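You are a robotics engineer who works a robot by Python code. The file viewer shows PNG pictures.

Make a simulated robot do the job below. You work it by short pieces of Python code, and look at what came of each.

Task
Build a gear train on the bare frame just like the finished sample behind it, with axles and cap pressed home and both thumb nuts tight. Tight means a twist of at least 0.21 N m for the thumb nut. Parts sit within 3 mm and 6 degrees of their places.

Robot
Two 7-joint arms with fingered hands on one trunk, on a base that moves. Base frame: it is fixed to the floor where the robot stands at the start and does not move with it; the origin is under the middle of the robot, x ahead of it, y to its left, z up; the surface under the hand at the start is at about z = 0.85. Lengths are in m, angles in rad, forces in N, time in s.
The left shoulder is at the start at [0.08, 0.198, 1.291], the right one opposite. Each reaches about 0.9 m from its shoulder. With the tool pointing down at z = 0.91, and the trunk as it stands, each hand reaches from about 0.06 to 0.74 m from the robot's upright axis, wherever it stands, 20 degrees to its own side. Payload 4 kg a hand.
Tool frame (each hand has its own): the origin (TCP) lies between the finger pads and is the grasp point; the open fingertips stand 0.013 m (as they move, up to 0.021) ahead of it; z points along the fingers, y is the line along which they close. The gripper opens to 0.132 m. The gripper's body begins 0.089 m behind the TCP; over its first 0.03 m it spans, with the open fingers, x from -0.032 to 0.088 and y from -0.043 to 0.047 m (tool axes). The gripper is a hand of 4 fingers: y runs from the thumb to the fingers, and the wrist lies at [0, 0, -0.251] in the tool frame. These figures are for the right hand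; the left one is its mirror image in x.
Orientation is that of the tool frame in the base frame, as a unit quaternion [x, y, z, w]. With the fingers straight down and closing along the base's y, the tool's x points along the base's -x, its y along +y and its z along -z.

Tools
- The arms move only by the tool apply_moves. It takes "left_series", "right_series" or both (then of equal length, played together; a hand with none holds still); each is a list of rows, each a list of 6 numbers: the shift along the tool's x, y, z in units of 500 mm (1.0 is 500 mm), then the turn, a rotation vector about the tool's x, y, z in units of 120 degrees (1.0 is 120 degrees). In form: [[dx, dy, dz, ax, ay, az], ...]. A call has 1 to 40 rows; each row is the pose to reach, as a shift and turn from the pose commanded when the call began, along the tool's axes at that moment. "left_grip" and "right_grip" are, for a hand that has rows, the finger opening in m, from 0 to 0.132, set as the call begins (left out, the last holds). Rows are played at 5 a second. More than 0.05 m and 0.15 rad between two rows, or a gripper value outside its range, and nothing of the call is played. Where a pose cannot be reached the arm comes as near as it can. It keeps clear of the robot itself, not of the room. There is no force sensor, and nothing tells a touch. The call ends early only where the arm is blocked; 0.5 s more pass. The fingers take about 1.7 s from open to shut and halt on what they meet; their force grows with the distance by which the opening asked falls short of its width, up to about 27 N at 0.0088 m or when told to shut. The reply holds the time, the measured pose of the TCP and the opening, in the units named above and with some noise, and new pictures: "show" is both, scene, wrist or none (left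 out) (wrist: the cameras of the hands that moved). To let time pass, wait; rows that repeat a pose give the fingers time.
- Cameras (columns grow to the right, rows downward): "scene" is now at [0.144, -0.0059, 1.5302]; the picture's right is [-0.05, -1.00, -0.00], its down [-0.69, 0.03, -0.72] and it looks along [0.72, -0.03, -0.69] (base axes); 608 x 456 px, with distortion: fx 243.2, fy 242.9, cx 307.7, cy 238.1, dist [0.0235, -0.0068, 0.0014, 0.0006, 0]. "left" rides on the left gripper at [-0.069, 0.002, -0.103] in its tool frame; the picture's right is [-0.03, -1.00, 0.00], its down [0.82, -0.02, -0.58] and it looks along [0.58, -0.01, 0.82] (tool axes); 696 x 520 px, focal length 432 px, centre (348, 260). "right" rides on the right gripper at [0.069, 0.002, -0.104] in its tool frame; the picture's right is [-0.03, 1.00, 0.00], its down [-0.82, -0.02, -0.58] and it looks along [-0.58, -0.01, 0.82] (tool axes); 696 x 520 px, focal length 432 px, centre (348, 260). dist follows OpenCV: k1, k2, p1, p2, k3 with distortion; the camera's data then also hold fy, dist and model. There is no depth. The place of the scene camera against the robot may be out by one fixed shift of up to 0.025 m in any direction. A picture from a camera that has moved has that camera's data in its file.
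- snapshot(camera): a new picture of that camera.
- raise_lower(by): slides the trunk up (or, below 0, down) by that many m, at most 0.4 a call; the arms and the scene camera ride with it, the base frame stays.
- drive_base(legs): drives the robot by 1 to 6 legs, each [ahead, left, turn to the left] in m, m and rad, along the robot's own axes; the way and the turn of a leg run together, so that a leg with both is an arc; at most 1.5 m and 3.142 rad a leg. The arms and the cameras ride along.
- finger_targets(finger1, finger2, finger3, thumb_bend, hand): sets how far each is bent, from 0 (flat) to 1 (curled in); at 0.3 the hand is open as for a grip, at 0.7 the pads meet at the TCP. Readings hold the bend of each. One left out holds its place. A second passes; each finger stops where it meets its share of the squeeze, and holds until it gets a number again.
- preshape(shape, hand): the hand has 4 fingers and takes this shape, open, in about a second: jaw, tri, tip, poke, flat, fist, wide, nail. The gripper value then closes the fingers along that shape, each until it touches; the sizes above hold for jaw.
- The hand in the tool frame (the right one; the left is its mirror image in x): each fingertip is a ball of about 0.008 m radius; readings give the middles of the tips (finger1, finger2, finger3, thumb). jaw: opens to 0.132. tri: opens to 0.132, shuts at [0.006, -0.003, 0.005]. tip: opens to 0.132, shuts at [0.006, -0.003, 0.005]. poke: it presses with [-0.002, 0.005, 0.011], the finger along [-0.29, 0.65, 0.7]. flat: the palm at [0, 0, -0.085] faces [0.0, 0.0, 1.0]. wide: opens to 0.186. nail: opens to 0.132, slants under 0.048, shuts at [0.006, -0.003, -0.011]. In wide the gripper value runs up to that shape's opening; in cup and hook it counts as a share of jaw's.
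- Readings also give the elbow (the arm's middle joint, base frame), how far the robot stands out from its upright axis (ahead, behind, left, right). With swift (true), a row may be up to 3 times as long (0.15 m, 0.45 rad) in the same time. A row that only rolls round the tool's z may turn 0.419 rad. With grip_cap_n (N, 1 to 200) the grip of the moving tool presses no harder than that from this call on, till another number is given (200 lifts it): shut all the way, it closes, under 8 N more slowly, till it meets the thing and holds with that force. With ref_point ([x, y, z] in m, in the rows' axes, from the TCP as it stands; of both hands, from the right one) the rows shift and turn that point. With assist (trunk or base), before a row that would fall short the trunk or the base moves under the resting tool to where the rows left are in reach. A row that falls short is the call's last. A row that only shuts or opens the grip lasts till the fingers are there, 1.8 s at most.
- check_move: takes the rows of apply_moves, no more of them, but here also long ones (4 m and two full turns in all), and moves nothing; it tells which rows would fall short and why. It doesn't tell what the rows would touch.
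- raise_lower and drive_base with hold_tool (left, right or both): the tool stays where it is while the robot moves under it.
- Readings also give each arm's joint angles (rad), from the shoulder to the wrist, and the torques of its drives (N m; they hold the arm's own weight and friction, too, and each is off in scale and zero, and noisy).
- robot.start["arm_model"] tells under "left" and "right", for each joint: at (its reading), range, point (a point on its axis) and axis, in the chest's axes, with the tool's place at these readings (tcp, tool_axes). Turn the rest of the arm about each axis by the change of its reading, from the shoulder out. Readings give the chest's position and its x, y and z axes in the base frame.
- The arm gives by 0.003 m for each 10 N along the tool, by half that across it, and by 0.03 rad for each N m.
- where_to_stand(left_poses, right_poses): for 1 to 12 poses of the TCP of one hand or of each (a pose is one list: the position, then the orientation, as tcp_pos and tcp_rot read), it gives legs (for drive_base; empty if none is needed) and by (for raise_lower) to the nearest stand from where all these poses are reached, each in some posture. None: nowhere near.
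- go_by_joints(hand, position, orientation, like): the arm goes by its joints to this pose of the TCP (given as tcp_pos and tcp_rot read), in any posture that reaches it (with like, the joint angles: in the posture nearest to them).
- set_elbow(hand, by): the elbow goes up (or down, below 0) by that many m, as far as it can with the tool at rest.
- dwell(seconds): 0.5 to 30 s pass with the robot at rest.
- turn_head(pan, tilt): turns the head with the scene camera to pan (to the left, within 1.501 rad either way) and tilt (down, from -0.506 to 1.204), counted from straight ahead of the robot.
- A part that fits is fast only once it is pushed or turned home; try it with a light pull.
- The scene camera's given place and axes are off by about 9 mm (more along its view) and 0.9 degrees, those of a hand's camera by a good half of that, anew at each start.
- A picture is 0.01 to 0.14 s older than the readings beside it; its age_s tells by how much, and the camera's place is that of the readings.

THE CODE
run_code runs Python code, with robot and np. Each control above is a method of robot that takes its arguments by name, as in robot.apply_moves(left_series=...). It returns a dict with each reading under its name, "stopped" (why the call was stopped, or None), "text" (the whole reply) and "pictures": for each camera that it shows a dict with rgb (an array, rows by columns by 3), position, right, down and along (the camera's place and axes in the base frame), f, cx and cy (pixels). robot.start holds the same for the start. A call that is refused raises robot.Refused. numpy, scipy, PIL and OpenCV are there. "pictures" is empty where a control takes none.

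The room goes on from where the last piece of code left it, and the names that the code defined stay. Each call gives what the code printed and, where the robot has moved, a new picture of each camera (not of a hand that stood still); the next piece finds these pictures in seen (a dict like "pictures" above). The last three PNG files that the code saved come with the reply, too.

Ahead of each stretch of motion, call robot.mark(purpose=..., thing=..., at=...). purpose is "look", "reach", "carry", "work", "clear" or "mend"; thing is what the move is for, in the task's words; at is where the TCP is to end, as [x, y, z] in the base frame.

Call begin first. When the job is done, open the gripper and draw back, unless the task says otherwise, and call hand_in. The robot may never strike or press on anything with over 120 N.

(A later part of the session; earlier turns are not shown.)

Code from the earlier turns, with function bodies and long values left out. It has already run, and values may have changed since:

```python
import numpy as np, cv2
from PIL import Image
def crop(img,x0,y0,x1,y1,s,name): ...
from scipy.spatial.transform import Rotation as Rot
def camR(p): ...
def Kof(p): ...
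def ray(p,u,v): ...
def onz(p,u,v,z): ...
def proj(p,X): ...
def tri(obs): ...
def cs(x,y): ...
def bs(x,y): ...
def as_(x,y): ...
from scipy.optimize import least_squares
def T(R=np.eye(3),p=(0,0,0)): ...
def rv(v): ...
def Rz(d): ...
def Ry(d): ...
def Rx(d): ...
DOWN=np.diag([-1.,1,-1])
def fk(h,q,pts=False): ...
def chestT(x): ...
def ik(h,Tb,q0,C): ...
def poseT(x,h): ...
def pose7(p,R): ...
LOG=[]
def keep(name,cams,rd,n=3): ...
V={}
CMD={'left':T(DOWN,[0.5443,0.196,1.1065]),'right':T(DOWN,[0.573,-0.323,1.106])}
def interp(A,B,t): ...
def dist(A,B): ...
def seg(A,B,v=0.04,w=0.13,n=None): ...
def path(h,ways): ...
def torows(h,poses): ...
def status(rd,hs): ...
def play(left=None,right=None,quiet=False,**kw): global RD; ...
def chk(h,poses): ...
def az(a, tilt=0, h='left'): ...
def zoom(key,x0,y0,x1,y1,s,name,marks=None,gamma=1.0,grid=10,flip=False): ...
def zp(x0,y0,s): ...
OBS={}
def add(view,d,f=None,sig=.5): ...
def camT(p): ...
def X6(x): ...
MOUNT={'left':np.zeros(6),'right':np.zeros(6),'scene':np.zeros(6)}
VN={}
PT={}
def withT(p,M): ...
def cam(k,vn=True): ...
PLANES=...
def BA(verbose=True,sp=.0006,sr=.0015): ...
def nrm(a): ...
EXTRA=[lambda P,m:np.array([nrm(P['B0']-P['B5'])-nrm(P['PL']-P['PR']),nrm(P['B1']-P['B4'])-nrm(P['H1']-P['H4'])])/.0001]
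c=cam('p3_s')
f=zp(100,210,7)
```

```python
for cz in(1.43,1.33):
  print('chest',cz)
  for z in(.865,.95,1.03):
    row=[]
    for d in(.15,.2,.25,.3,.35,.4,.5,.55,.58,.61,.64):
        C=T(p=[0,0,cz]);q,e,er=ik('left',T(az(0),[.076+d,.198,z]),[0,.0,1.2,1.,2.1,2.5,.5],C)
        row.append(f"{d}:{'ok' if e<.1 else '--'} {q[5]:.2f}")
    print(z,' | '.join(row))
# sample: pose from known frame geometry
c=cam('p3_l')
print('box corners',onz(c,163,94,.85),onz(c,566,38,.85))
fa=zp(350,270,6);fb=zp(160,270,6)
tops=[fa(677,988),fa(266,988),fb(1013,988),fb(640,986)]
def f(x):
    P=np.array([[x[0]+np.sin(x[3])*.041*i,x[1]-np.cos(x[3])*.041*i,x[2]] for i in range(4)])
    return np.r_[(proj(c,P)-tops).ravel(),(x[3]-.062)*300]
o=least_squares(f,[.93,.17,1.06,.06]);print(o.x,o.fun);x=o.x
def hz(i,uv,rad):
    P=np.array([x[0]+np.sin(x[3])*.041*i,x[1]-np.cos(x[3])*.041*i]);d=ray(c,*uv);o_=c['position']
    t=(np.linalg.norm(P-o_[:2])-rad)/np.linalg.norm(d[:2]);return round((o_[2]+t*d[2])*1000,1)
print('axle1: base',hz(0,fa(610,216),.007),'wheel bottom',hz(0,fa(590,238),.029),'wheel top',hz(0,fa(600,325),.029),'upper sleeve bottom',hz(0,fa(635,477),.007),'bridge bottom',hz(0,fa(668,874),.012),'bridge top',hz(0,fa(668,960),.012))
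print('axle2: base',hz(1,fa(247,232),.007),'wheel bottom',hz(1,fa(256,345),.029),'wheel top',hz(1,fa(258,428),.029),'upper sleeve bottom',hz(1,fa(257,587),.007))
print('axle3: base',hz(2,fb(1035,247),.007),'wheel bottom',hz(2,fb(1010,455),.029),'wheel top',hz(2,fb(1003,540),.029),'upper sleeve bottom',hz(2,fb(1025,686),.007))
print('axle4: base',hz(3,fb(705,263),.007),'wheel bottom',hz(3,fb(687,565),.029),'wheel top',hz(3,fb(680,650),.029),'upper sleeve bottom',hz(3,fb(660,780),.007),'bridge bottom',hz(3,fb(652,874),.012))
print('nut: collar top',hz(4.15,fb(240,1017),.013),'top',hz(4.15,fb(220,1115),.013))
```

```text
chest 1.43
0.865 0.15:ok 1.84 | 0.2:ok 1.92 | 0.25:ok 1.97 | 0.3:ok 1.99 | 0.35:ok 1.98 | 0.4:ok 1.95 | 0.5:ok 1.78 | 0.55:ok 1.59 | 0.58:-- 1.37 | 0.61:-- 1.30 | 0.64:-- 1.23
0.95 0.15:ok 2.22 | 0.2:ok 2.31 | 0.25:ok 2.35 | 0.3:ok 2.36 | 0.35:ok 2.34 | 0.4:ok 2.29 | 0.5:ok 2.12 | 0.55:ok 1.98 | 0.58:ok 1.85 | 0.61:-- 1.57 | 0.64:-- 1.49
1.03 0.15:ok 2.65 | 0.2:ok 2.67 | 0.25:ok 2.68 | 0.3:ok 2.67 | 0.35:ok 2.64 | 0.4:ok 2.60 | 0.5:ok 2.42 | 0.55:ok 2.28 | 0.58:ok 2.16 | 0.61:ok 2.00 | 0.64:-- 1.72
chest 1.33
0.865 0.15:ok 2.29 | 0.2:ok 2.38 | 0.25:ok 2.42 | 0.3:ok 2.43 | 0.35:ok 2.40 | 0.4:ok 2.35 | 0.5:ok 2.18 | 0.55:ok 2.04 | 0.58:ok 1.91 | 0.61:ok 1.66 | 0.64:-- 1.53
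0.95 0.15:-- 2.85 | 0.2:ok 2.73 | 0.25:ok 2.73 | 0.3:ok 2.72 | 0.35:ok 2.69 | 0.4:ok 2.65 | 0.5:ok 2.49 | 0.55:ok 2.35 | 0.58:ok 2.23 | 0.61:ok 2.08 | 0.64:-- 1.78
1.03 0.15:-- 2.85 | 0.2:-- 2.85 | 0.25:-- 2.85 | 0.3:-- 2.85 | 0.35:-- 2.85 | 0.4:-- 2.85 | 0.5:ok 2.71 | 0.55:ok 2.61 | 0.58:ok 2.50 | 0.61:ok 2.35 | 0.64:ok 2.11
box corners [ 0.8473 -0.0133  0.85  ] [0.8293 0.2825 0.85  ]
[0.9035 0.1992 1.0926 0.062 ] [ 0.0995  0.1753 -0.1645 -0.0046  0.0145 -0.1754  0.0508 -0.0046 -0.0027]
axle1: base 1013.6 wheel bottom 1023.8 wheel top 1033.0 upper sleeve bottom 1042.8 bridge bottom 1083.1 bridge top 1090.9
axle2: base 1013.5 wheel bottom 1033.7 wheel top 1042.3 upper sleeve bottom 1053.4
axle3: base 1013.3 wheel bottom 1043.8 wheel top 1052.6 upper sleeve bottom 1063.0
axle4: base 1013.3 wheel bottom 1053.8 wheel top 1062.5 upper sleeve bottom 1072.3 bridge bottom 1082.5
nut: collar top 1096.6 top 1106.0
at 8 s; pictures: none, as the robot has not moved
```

```python
LP={'blue':(.99,.45,.865),'wheel':(.887,.494,.9),'nut':(.795,.618,.865),'yellow':(.63,.646,.865),'red':(.588,.354,.865),'H1':(.584,.18,.885),'H1u':(.584,.18,1.0),'H4':(.591,.057,.91),'H4u':(.591,.057,1.0),'PIN':(.552,.207,.93),'PINu':(.552,.207,1.03),'PR':(.594,.01,.96)}
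RP={'X4':(.788,-.291,.94),'X4u':(.788,-.291,1.0),'X1':(.777,-.11,.94),'Sa':(.551,-.31,.865),'Sf':(.553,-.124,.87),'Sfu':(.553,-.124,1.0),'H1':(.584,.18,.88),'H1u':(.584,.18,1.03),'H4':(.591,.057,.91),'H4u':(.591,.057,1.03),'PR':(.594,.01,.96)}
print(robot.where_to_stand(left_poses=[pose7(p,az(0)) for p in LP.values()],right_poses=[pose7(p,az(0,h='right')) for p in RP.values()])['text'])
def test(bx,by,hd):
    B=T(Rz(hd),[bx,by,0]);Bi=np.linalg.inv(B);print('stand',bx,by,hd)
    for h,D in(('left',LP),('right',RP)):
        for n,p in D.items():
            G=Bi@T(az(0,h=h),p)
            mid=G.copy();mid[2,3]=1.03
            t=robot.check_move(**{h+'_series':torows(h,[mid,G])})['text'].split('\n')
            t=[x for x in t if 'fingertips' not in x]
            if 'every row' not in t[0]: print('  ',h,n,G[:3,3],' '.join(t)[:330])
test(.311,.198,-10)
test(.27,.08,0)
```

```text
legs: None
by: None
stand 0.311 0.198 -10
   right Sf [ 0.2942 -0.2751  0.87  ] right hand would fall short: row 1, 2 (row 1: the arm would meet the robot's body; short by 0.095 m and 0.07 rad; another posture of the arm reaches the last pose; with assist the robot looks for a place from which the rows are in reach)
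   right Sfu [ 0.2942 -0.2751  1.    ] right hand would fall short: row 1, 2 (row 1: the arm would meet the robot's body; short by 0.095 m and 0.07 rad; no clear posture reaches the last pose from here; it does with the base 0.0 m ahead and 0.1 to the left; it does with the tool turned by [-0.262, -0.052, 0.0] rad about the base axes; with assist the robot looks for 
stand 0.27 0.08 0
   left blue [0.72  0.37  0.865] left hand would fall short: row 1, 2 (row 1: the arm is stretched; short by 0.042 m and 0.087 rad; no clear posture reaches the last pose from here; it does with the base 0.1 m ahead and 0.0 to the left and the trunk moved by -0.15; with assist the robot looks for a place from which the rows are in reach)
   left red [0.318 0.274 0.865] left hand would fall short: row 1 (row 1: the arm would meet the robot's body; short by 0.06 m and 0.07 rad; another posture of the arm reaches the last pose; with assist the robot looks for a place from which the rows are in reach)
   right Sa [ 0.281 -0.39   0.865] right hand would fall short: row 1 (row 1: the arm would meet the robot's body; short by 0.063 m and 0.0 rad; another posture of the arm reaches the last pose; with assist the robot looks for a place from which the rows are in reach)
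   right Sf [ 0.283 -0.204  0.87 ] right hand would fall short: row 1, 2 (row 1: the arm would meet the robot's body; short by 0.137 m and 0.0 rad; another posture of the arm reaches the last pose; with assist the robot looks for a place from which the rows are in reach)
   right Sfu [ 0.283 -0.204  1.   ] right hand would fall short: row 1, 2 (row 1: the arm would meet the robot's body; short by 0.137 m and 0.0 rad; another posture of the arm reaches the last pose; with assist the robot looks for a place from which the rows are in reach)
   right H1 [0.314 0.1   0.88 ] right hand would fall short: row 1, 2 (row 1: the arm would meet the other arm; short by 0.016 m and 0.0 rad; no clear posture reaches the last pose from here; it does with the base 0.1 m ahead and 0.0 to the left; it does with the tool turned by [0.0, 0.262, 0.0] rad about the base axes; with assist the robot looks for a place 
   right H1u [0.314 0.1   1.03 ] right hand would fall short: row 1, 2 (row 1: the arm would meet the other arm; short by 0.016 m and 0.0 rad; no clear posture reaches the last pose from here; it does with the base 0.071 m ahead and 0.071 to the left; it does with the tool turned by [0.192, 0.192, 0.0] rad about the base axes; with assist the robot looks for a
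at 8 s; pictures: scene
```

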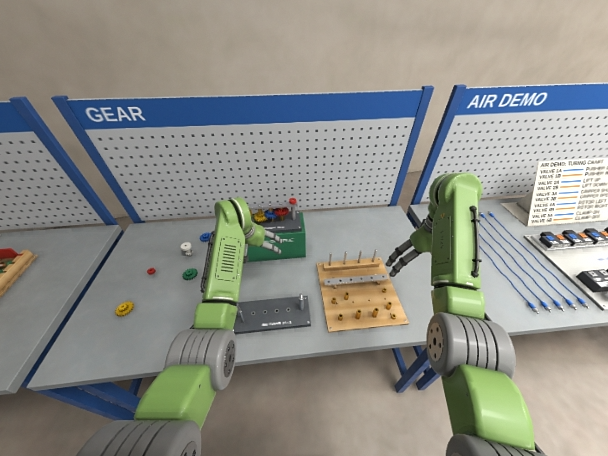

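```python
PK=T(az(-103,15),[0.455,0.285,0.985])
mid=interp(CMD['left'],PK,.5);mid[2,3]=1.05
pp=path('left',[mid,PK]);chk('left',pp)
robot.mark(purpose='clear',thing='finished sample',at=list(PK[:3,3]))
rd=play(left=pp);keep('p4',['left','scene'],rd)
zoom('p4_s',100,200,330,350,5,'a.png')
```

```text
every row is in reach
left fingertips at the last pose, as now bent (base frame): [[0.385, 0.319, 0.976], [0.377, 0.285, 0.986], [0.521, 0.251, 0.986], [0.529, 0.285, 0.976]]
t=11.4 left pos [0.453  0.2877 0.9835] err mm [-2.   2.7 -1.5] rot err deg [-0.23 -0.06 -0.1 ] grip 0.1322 stop None
    q [0.382, -0.227, 1.07, 1.011, 2.279, 2.646, -1.63] tau [-0.95, 10.5, 12.71, 6.17, 0.18, 0.13, -0.01]
at 11 s; pictures: scene, left, a.png
```

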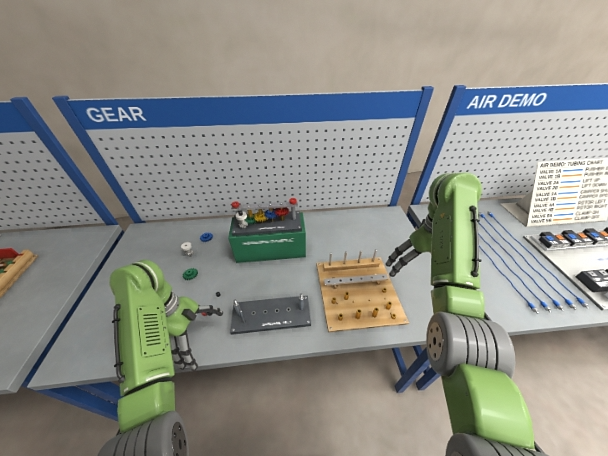

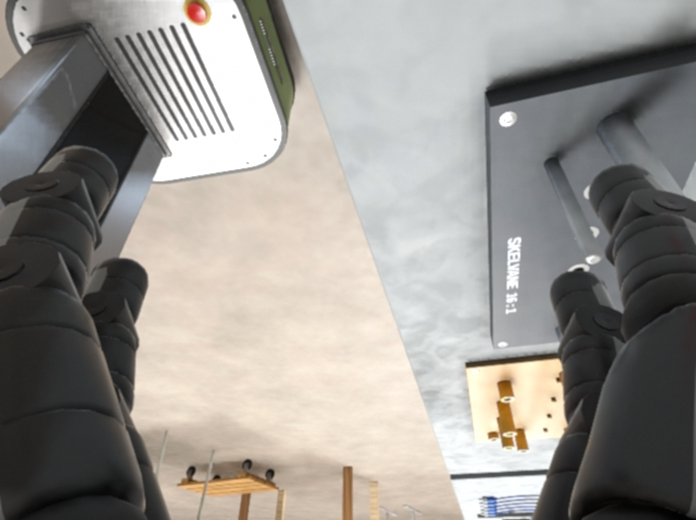

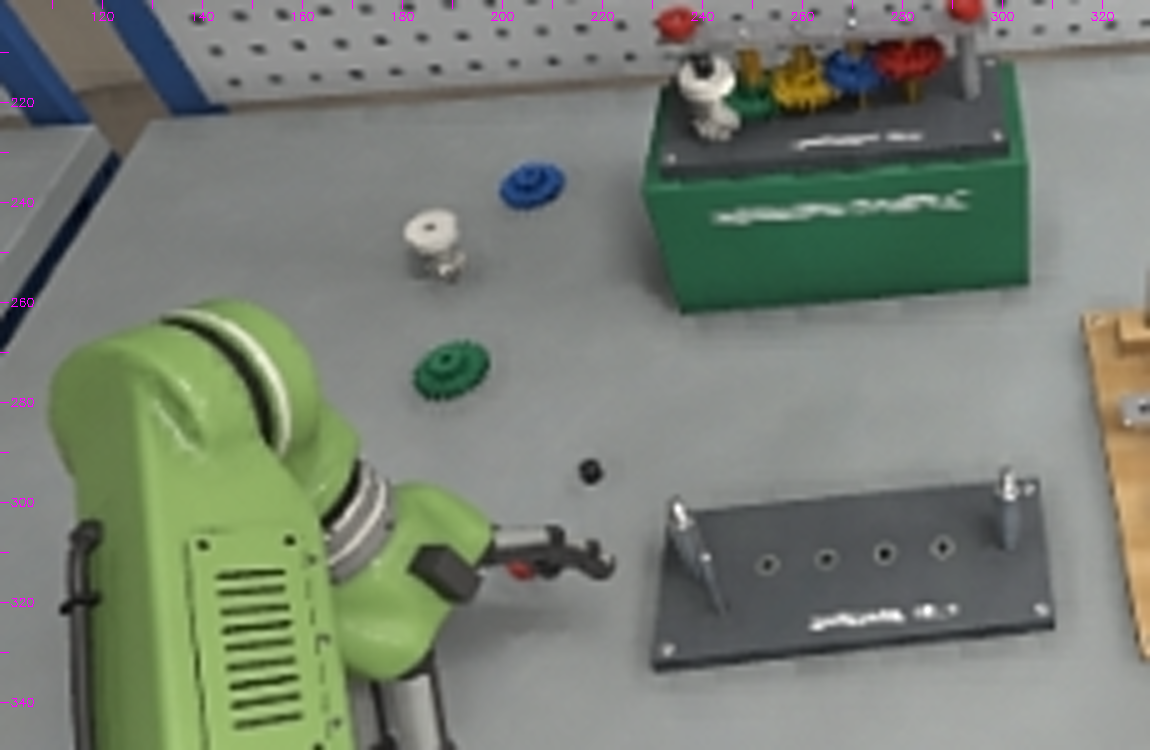

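```python
robot.mark(purpose='reach',thing='axles',at=[0.763,-0.253,1.106])
rd=robot.drive_base(legs=[[0.19,0.07,0]]);RD=rd;LOG.append(rd);print(rd['text'])
keep('p5',['left','right','scene'],rd)
```

```text
time: 13.8
left_tcp_pos: [0.6461, 0.3578, 0.9825]
left_tcp_rot: [-0.616, 0.776, -0.082, -0.104]
left_grip_width: 0.1322
left_shape: jaw
left_bend: [0.3, 0.3, 0.3, 0.3]
left_fingertips: [[-0.0183, 0.0741, 0.0048], [0.0183, 0.0736, 0.0053], [0.0177, -0.0737, 0.0046], [-0.0181, -0.0744, 0.0047]]
left_joint angles: [0.379, -0.225, 1.072, 1.007, 2.274, 2.649, -1.628]
left_joint torques: [0.45, 10.18, 13.41, 6.16, 0.18, 0.13, 0.02]
left_elbow: [0.3762, 0.3086, 1.175]
right_tcp_pos: [0.7676, -0.2516, 1.1044]
right_tcp_rot: [0.0, 1.0, 0.0, -0.002]
right_grip_width: 0.132
right_shape: jaw
right_bend: [0.3, 0.3, 0.3, 0.3]
right_fingertips: [[0.0188, 0.0743, 0.0051], [-0.0173, 0.0732, 0.0059], [-0.0177, -0.0733, 0.0049], [0.0184, -0.0737, 0.0048]]
right_joint angles: [0.25, 0.29, 0.993, 0.768, 1.89, 2.813, 0.07]
right_joint torques: [1.28, 14.35, 12.72, 4.86, -0.15, -0.03, -0.23]
right_elbow: [0.4826, -0.1792, 1.2506]
trunk travel left (down, up): [-0.835, 0.005]
robot x, y, heading: [0.1915, 0.0705, 0.002]
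stands out: [0.625, 0.275, 0.412, 0.405]
chest position: [0.1972, 0.0712, 1.4257]
chest axes: [[1.0, 0.0, -0.0043], [0.0, 1.0, -0.0006], [0.0043, 0.0006, 1.0]]
head pan, tilt: [-0.049, 0.761]
at 14 s; pictures: scene, right, left
```

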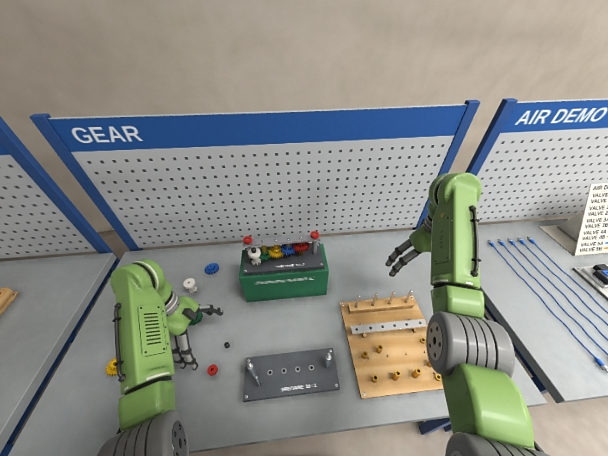

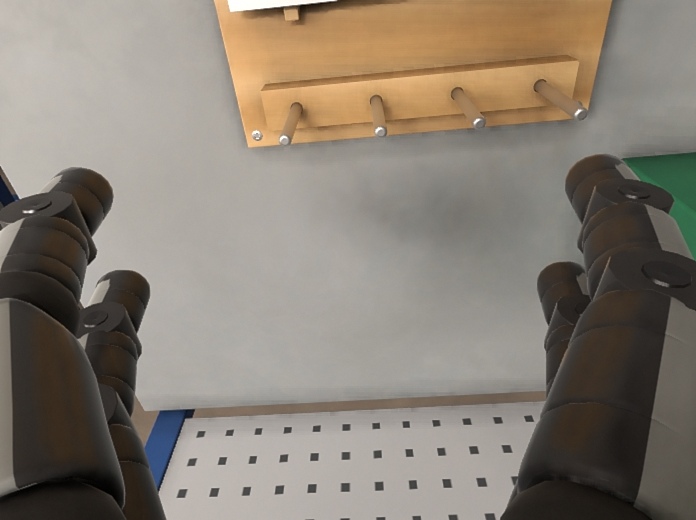

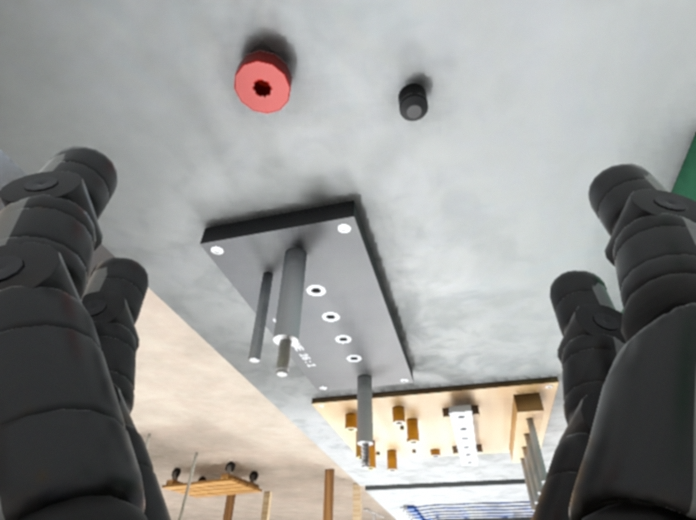

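```python
def ortho(k,x0,x1,y0,y1,z,res):
    xs=np.arange(x1,x0,-res);ys=np.arange(y1,y0,-res);X,Y=np.meshgrid(xs,ys,indexing='ij')
    c=cam(k) if isinstance(k,str) else k
    uv=proj(c,np.stack([X.ravel(),Y.ravel(),np.full(X.size,z)],1)).reshape(*X.shape,2).astype(np.float32)
    return cv2.remap(c['rgb'],uv[...,0],uv[...,1],cv2.INTER_CUBIC)
ims=[ortho(k,.4,1.2,-.55,.95,.855,.0022) for k in('p0_s','p1_s','p3_s','p4_s','p5_s','p2_s')]
Image.fromarray(np.vstack([np.hstack(ims[0:2]),np.hstack(ims[2:4]),np.hstack(ims[4:6])])).save('a.png')
zoom('p5_l',180,180,480,480,4,'b.png')
zoom('p5_r',220,0,620,170,3,'c.png')
```

```text
at 14 s; pictures: a.png, b.png, c.png
```

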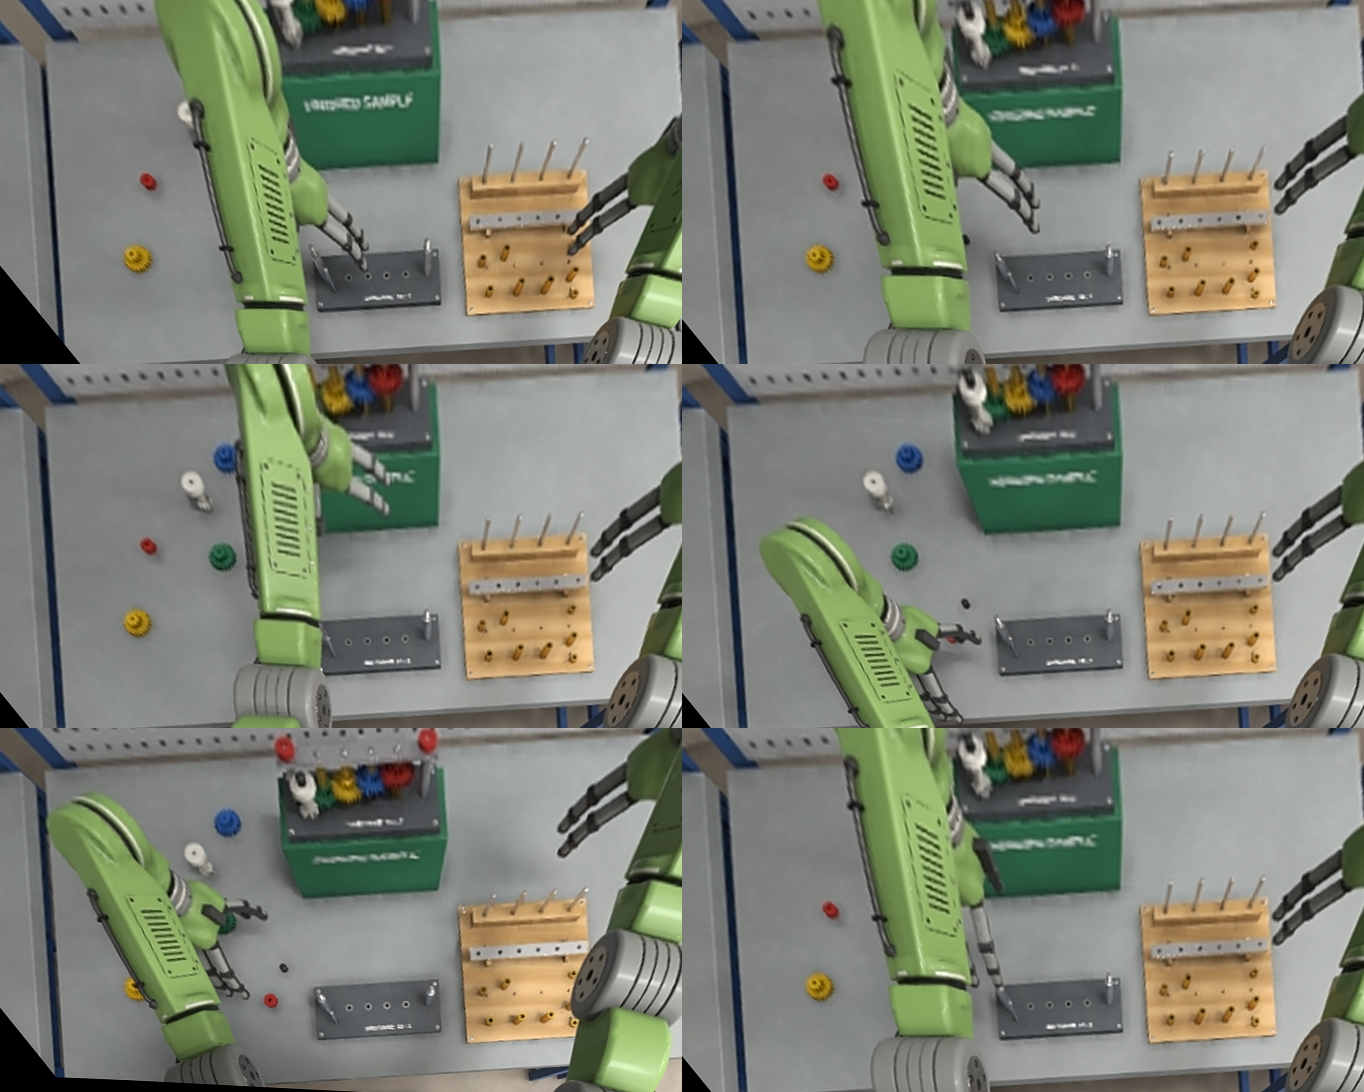

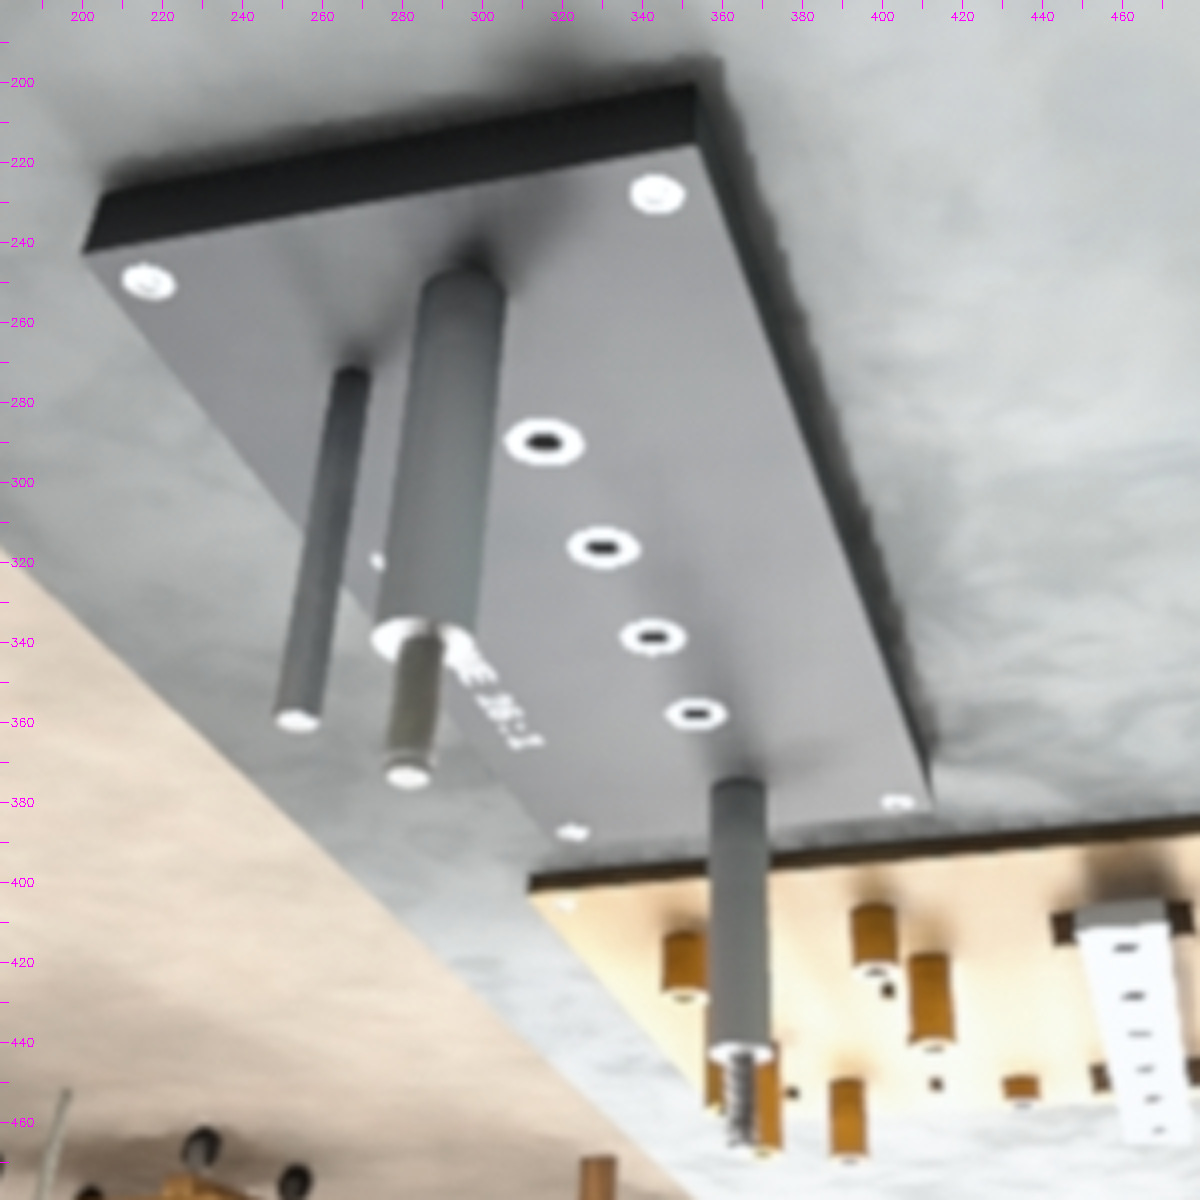

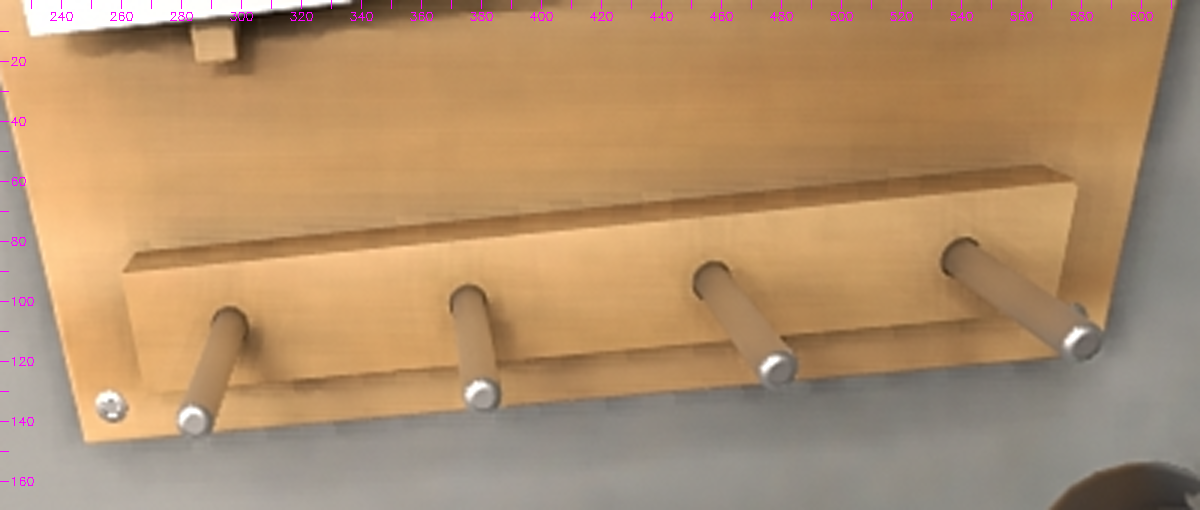

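```python
a=zoom('p3_s',0,215,90,320,7,None);b=zoom('p5_s',200,215,350,320,7,None)
Image.fromarray(np.hstack([a,b])).save('a.png')
zoom('p4_s',0,0,608,456,2,'b.png',grid=0)
zoom('p5_s',0,0,608,456,2,'c.png',grid=0)
```

```text
at 14 s; pictures: a.png, b.png, c.png
```

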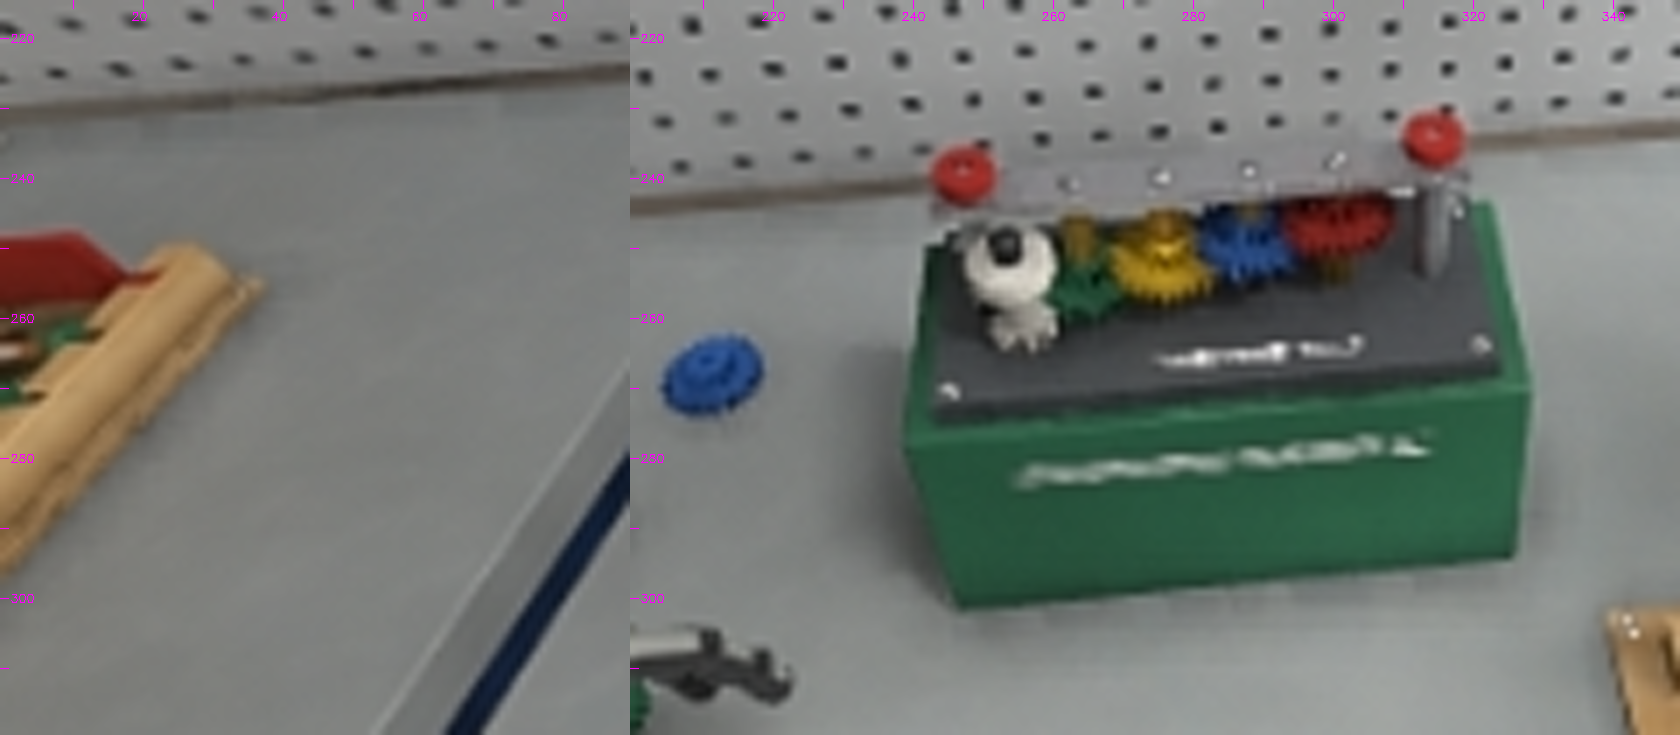

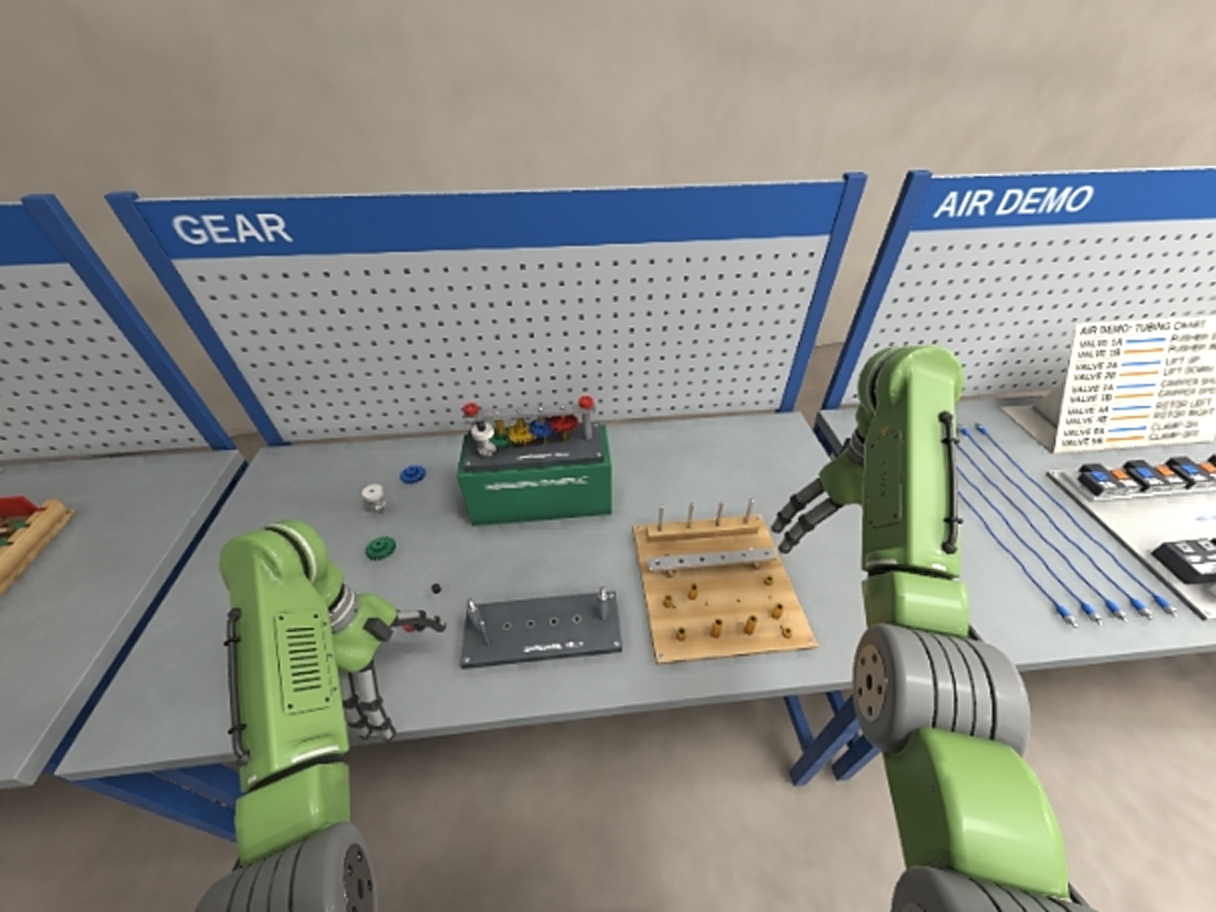

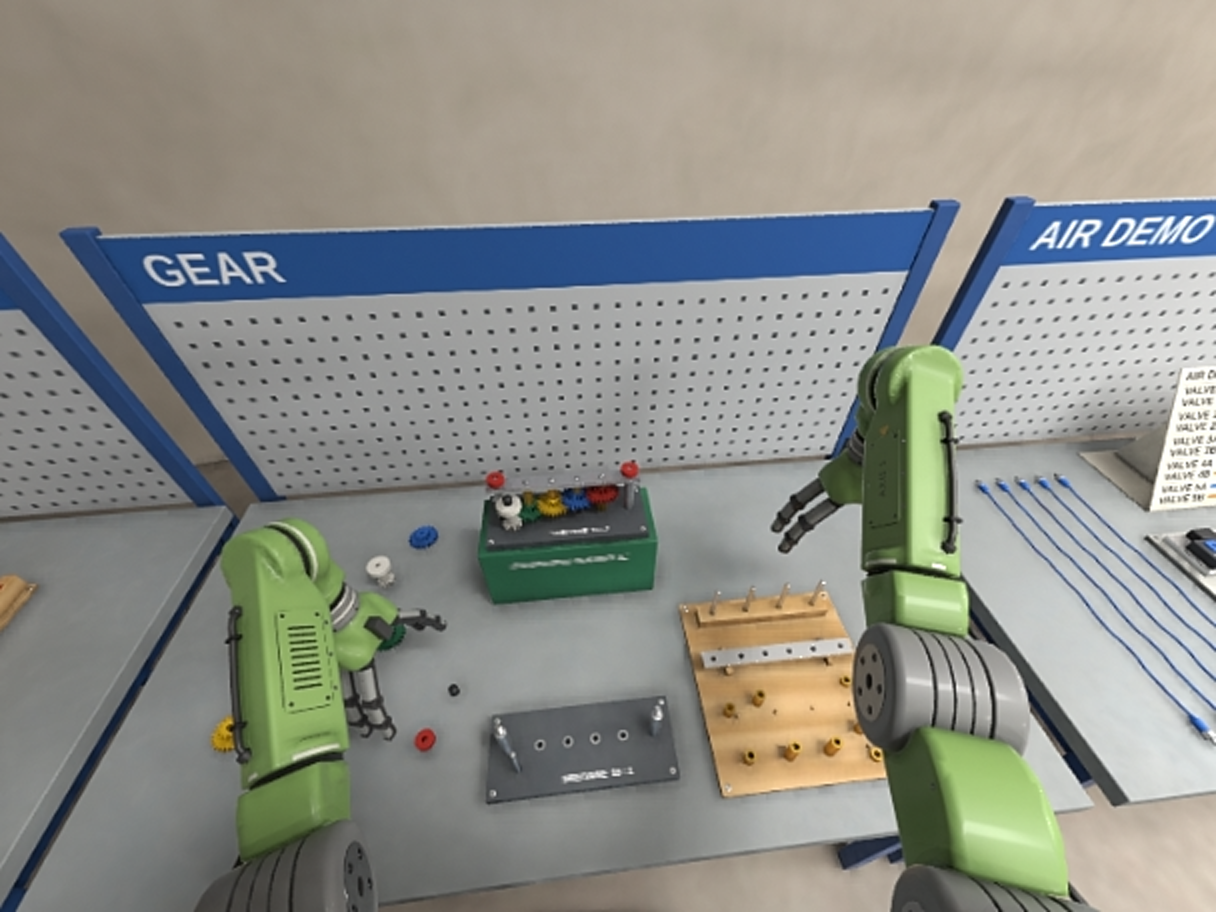

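```python
add('p5_l',dict(H1=(544,442),H2=(603,547),H3=(653,637),H4=(696,714),Ffl=(149,282),Fbl=(657,193),Ffr=(573,832),Fbr=(897,802),PIN=(297,720),PL=(408,776),PLs=(422,640),PRs=(741,1054),B0=(1126,948),B1=(1134,996)),zp(180,180,4))
add('p5_r',dict(Bbr=(112,406),X4=(195,419),X3=(482,394),X2=(777,369),X1=(1081,342),K4=(229,325),K3=(468,301),K2=(712,280),K1=(960,257)),zp(220,0,3))
add('p0_r',dict(K4=(380,652),K3=(765,632)),zp(320,270,5),sig=.8)
add('p1_r',dict(K4=(290,903),K3=(470,891),K2=(652,879)),zp(290,0,3),sig=.8)
add('p4_l',dict(Ffl=(508,119),PIN=(593,259),Ffr=(502,344)),sig=1)
PLANES[1].append('Fbl');PLANES.append(['K1','K2','K3','K4'])
BA(verbose=['H1','H2','H3','H4','PL','PLs','PR','PIN','B0','B5','Bfl','X1','X2','X3','X4','K1','K2','K3','K4'])
CMD['left']=T(Rot.from_quat(RD['left_tcp_rot']).as_matrix(),RD['left_tcp_pos'])
CMD['right']=T(DOWN,[0.7665,-0.2512,1.105])
robot.mark(purpose='reach',thing='axle',at=[0.79,-0.11,0.94])
rd=robot.preshape(shape='tip',hand='right');RD=rd;LOG.append(rd)
print([l for l in rd['text'].split('\n') if l.startswith('right')])
```

```text
left [-1.6 -1.6 -0.6 -8.4  1.8 -6.2] +- [0.7 1.4 1.4 1.5 2.3 1.9]
right [ 3.  -1.7 -4.9 -4.2 -6.2 -0.9] +- [1.8 1.5 2.  3.3 3.8 2.6]
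scene [-11.1   6.7   6.8 -12.2  -4.9   1. ] +- [4.8 4.8 2.8 6.  5.7 3.2]
p0_l rms 0.21 worst PIN [0.5 0.1] vn [-0.2 -0.4 -0.1  0.  -0.4 -0.2]
p0_r rms 0.18 worst K4 [-0.6  0.4] vn [ 0.4  0.  -0.2 -0.2  0.6 -0.1]
p0_s rms 0.24 worst PR [-0.3 -0.8] vn [-0.   0.   0.  -0.2 -0.1  0. ]
p1_l rms 0.25 worst PL [0.4 0.6] vn [0.5 0.2 0.2 0.4 1.1 0.2]
p1_r rms 0.16 worst Bbr [-0.4  0.2] vn [-0.3  0.1 -0.1 -0.4 -1.2 -0.3]
p2_l rms 0.14 worst Bfr [0.4 0.1] vn [-0.4  0.5  0.1 -0.6 -2.1 -0.2]
p3_l rms 0.17 worst Bbl [0.  0.2] vn [ 0.   0.2  0.1 -0.5  0.2 -0.2]
p4_l rms 0.22 worst Ffr [0.5 0.1] vn [ 0.3 -0.1 -0.2  0.1  0.7 -0.2]
p5_l rms 0.13 worst PL [-0.3 -0.2] vn [-0.2 -0.4 -0.2  0.   0.3  0.3]
p5_r rms 0.11 worst K4 [ 0.3 -0.1] vn [-0.  -0.2  0.1  0.4  0.2  0.3]
B0 [ 0.6962 -0.0971  0.8781] [1.1 1.3 1.9]
B5 [ 0.7098 -0.3129  0.8781] [1.5 1.6 1.9]
Bfl [ 0.5201 -0.0857  0.8586] [1.2 1.4 2. ]
H1 [0.5834 0.1801 0.8662] [0.6 0.5 1.9]
H2 [0.586  0.1392 0.8662] [0.6 0.6 1.9]
H3 [0.5886 0.0984 0.8662] [0.6 0.7 1.9]
H4 [0.5911 0.0574 0.8662] [0.7 0.7 1.9]
K1 [ 0.7764 -0.1103  0.8811] [1.4 1.4 2. ]
K2 [ 0.7802 -0.1701  0.8811] [1.4 1.4 2. ]
K3 [ 0.7837 -0.2301  0.8811] [1.5 1.5 2. ]
K4 [ 0.7878 -0.29    0.8811] [1.6 1.6 2. ]
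PIN [0.5524 0.2068 0.9367] [0.5 0.5 1.9]
PL [0.5802 0.2262 0.9571] [0.5 0.5 1.9]
PLs [0.5802 0.2262 0.935 ] [0.5 0.5 1.9]
PR [0.5936 0.0104 0.9571] [0.9 0.9 1.9]
X1 [ 0.7763 -0.1106  0.9499] [1.3 1.3 1.9]
X2 [ 0.7802 -0.1708  0.9499] [1.3 1.4 1.9]
X3 [ 0.7837 -0.2305  0.9499] [1.4 1.5 1.9]
X4 [ 0.7874 -0.2902  0.9499] [1.5 1.6 1.9]
['right_tcp_pos: [0.7653, -0.2529, 1.1052]', 'right_tcp_rot: [0.0, 1.0, 0.0, -0.001]', 'right_grip_width: 0.132', 'right_shape: tip', 'right_bend: [0.3, 0.3, 0.3, 0.3]', 'right_fingertips: [[0.0188, 0.0743, 0.0051], [-0.0173, 0.0732, 0.0059], [-0.0177, -0.0733, 0.0049], [0.0184, -0.0737, 0.0048]]', 'right_joint angles: [0.25, 0.288, 0.993, 0.768, 1.89, 2.813, 0.07]', 'right_joint torques: [0.38, 13.99, 12.78, 5.04, -0.03, -0.12, -0.18]', 'right_elbow: [0.485, -0.1809, 1.2507]']
at 15 s; pictures: scene
```

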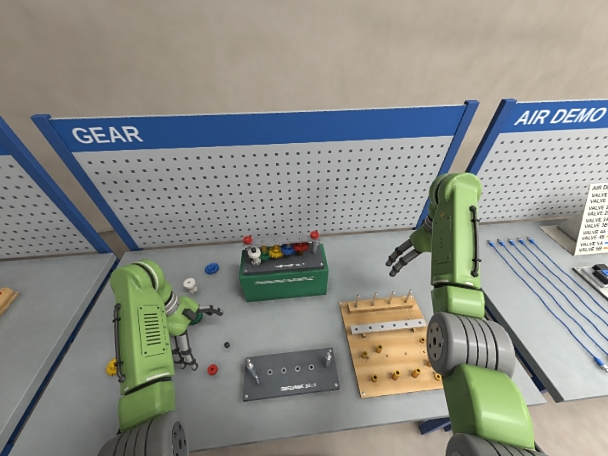

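```python
G=T(DOWN,[0.794,-0.1106,0.985])
rd=play(right=path('right',[(G,dict(n=8))]),right_grip=0.026)
print(rd['right_fingertips'],rd['right_bend'])
keep('a1',['right','left'],rd)
def tipmarks(k):
    p=V[k];h=p['cam'];M=poseT(p['rd'],h);return [(proj(cam(k),(M[:3,:3]@np.array(p['rd'][h+'_fingertips']).T).T+M[:3,3]),(0,255,0))]
zoom('a1_r',148,0,548,400,3,'a.png',marks=tipmarks('a1_r')+[(proj(cam('a1_r'),np.array(list(PT.values()))),(255,0,0))],gamma=.7)
```

```text
t=17.4 right pos [ 0.7916 -0.1122  0.9881] err mm [-2.4 -1.6  3.1] rot err deg [0.   0.11 0.  ] grip 0.0254 stop None
    q [-0.028, 0.372, 0.518, 0.955, 2.278, 2.335, 0.737] tau [0.48, 14.56, 12.37, 4.71, -0.12, -0.04, -0.27]
[[0.0175, 0.0197, 0.0046], [-0.018, 0.0195, 0.0056], [-0.0182, -0.02, 0.0055], [0.0176, -0.0206, 0.0053]] [0.62, 0.62, 0.62, 0.62]
at 17 s; pictures: scene, right, a.png
```

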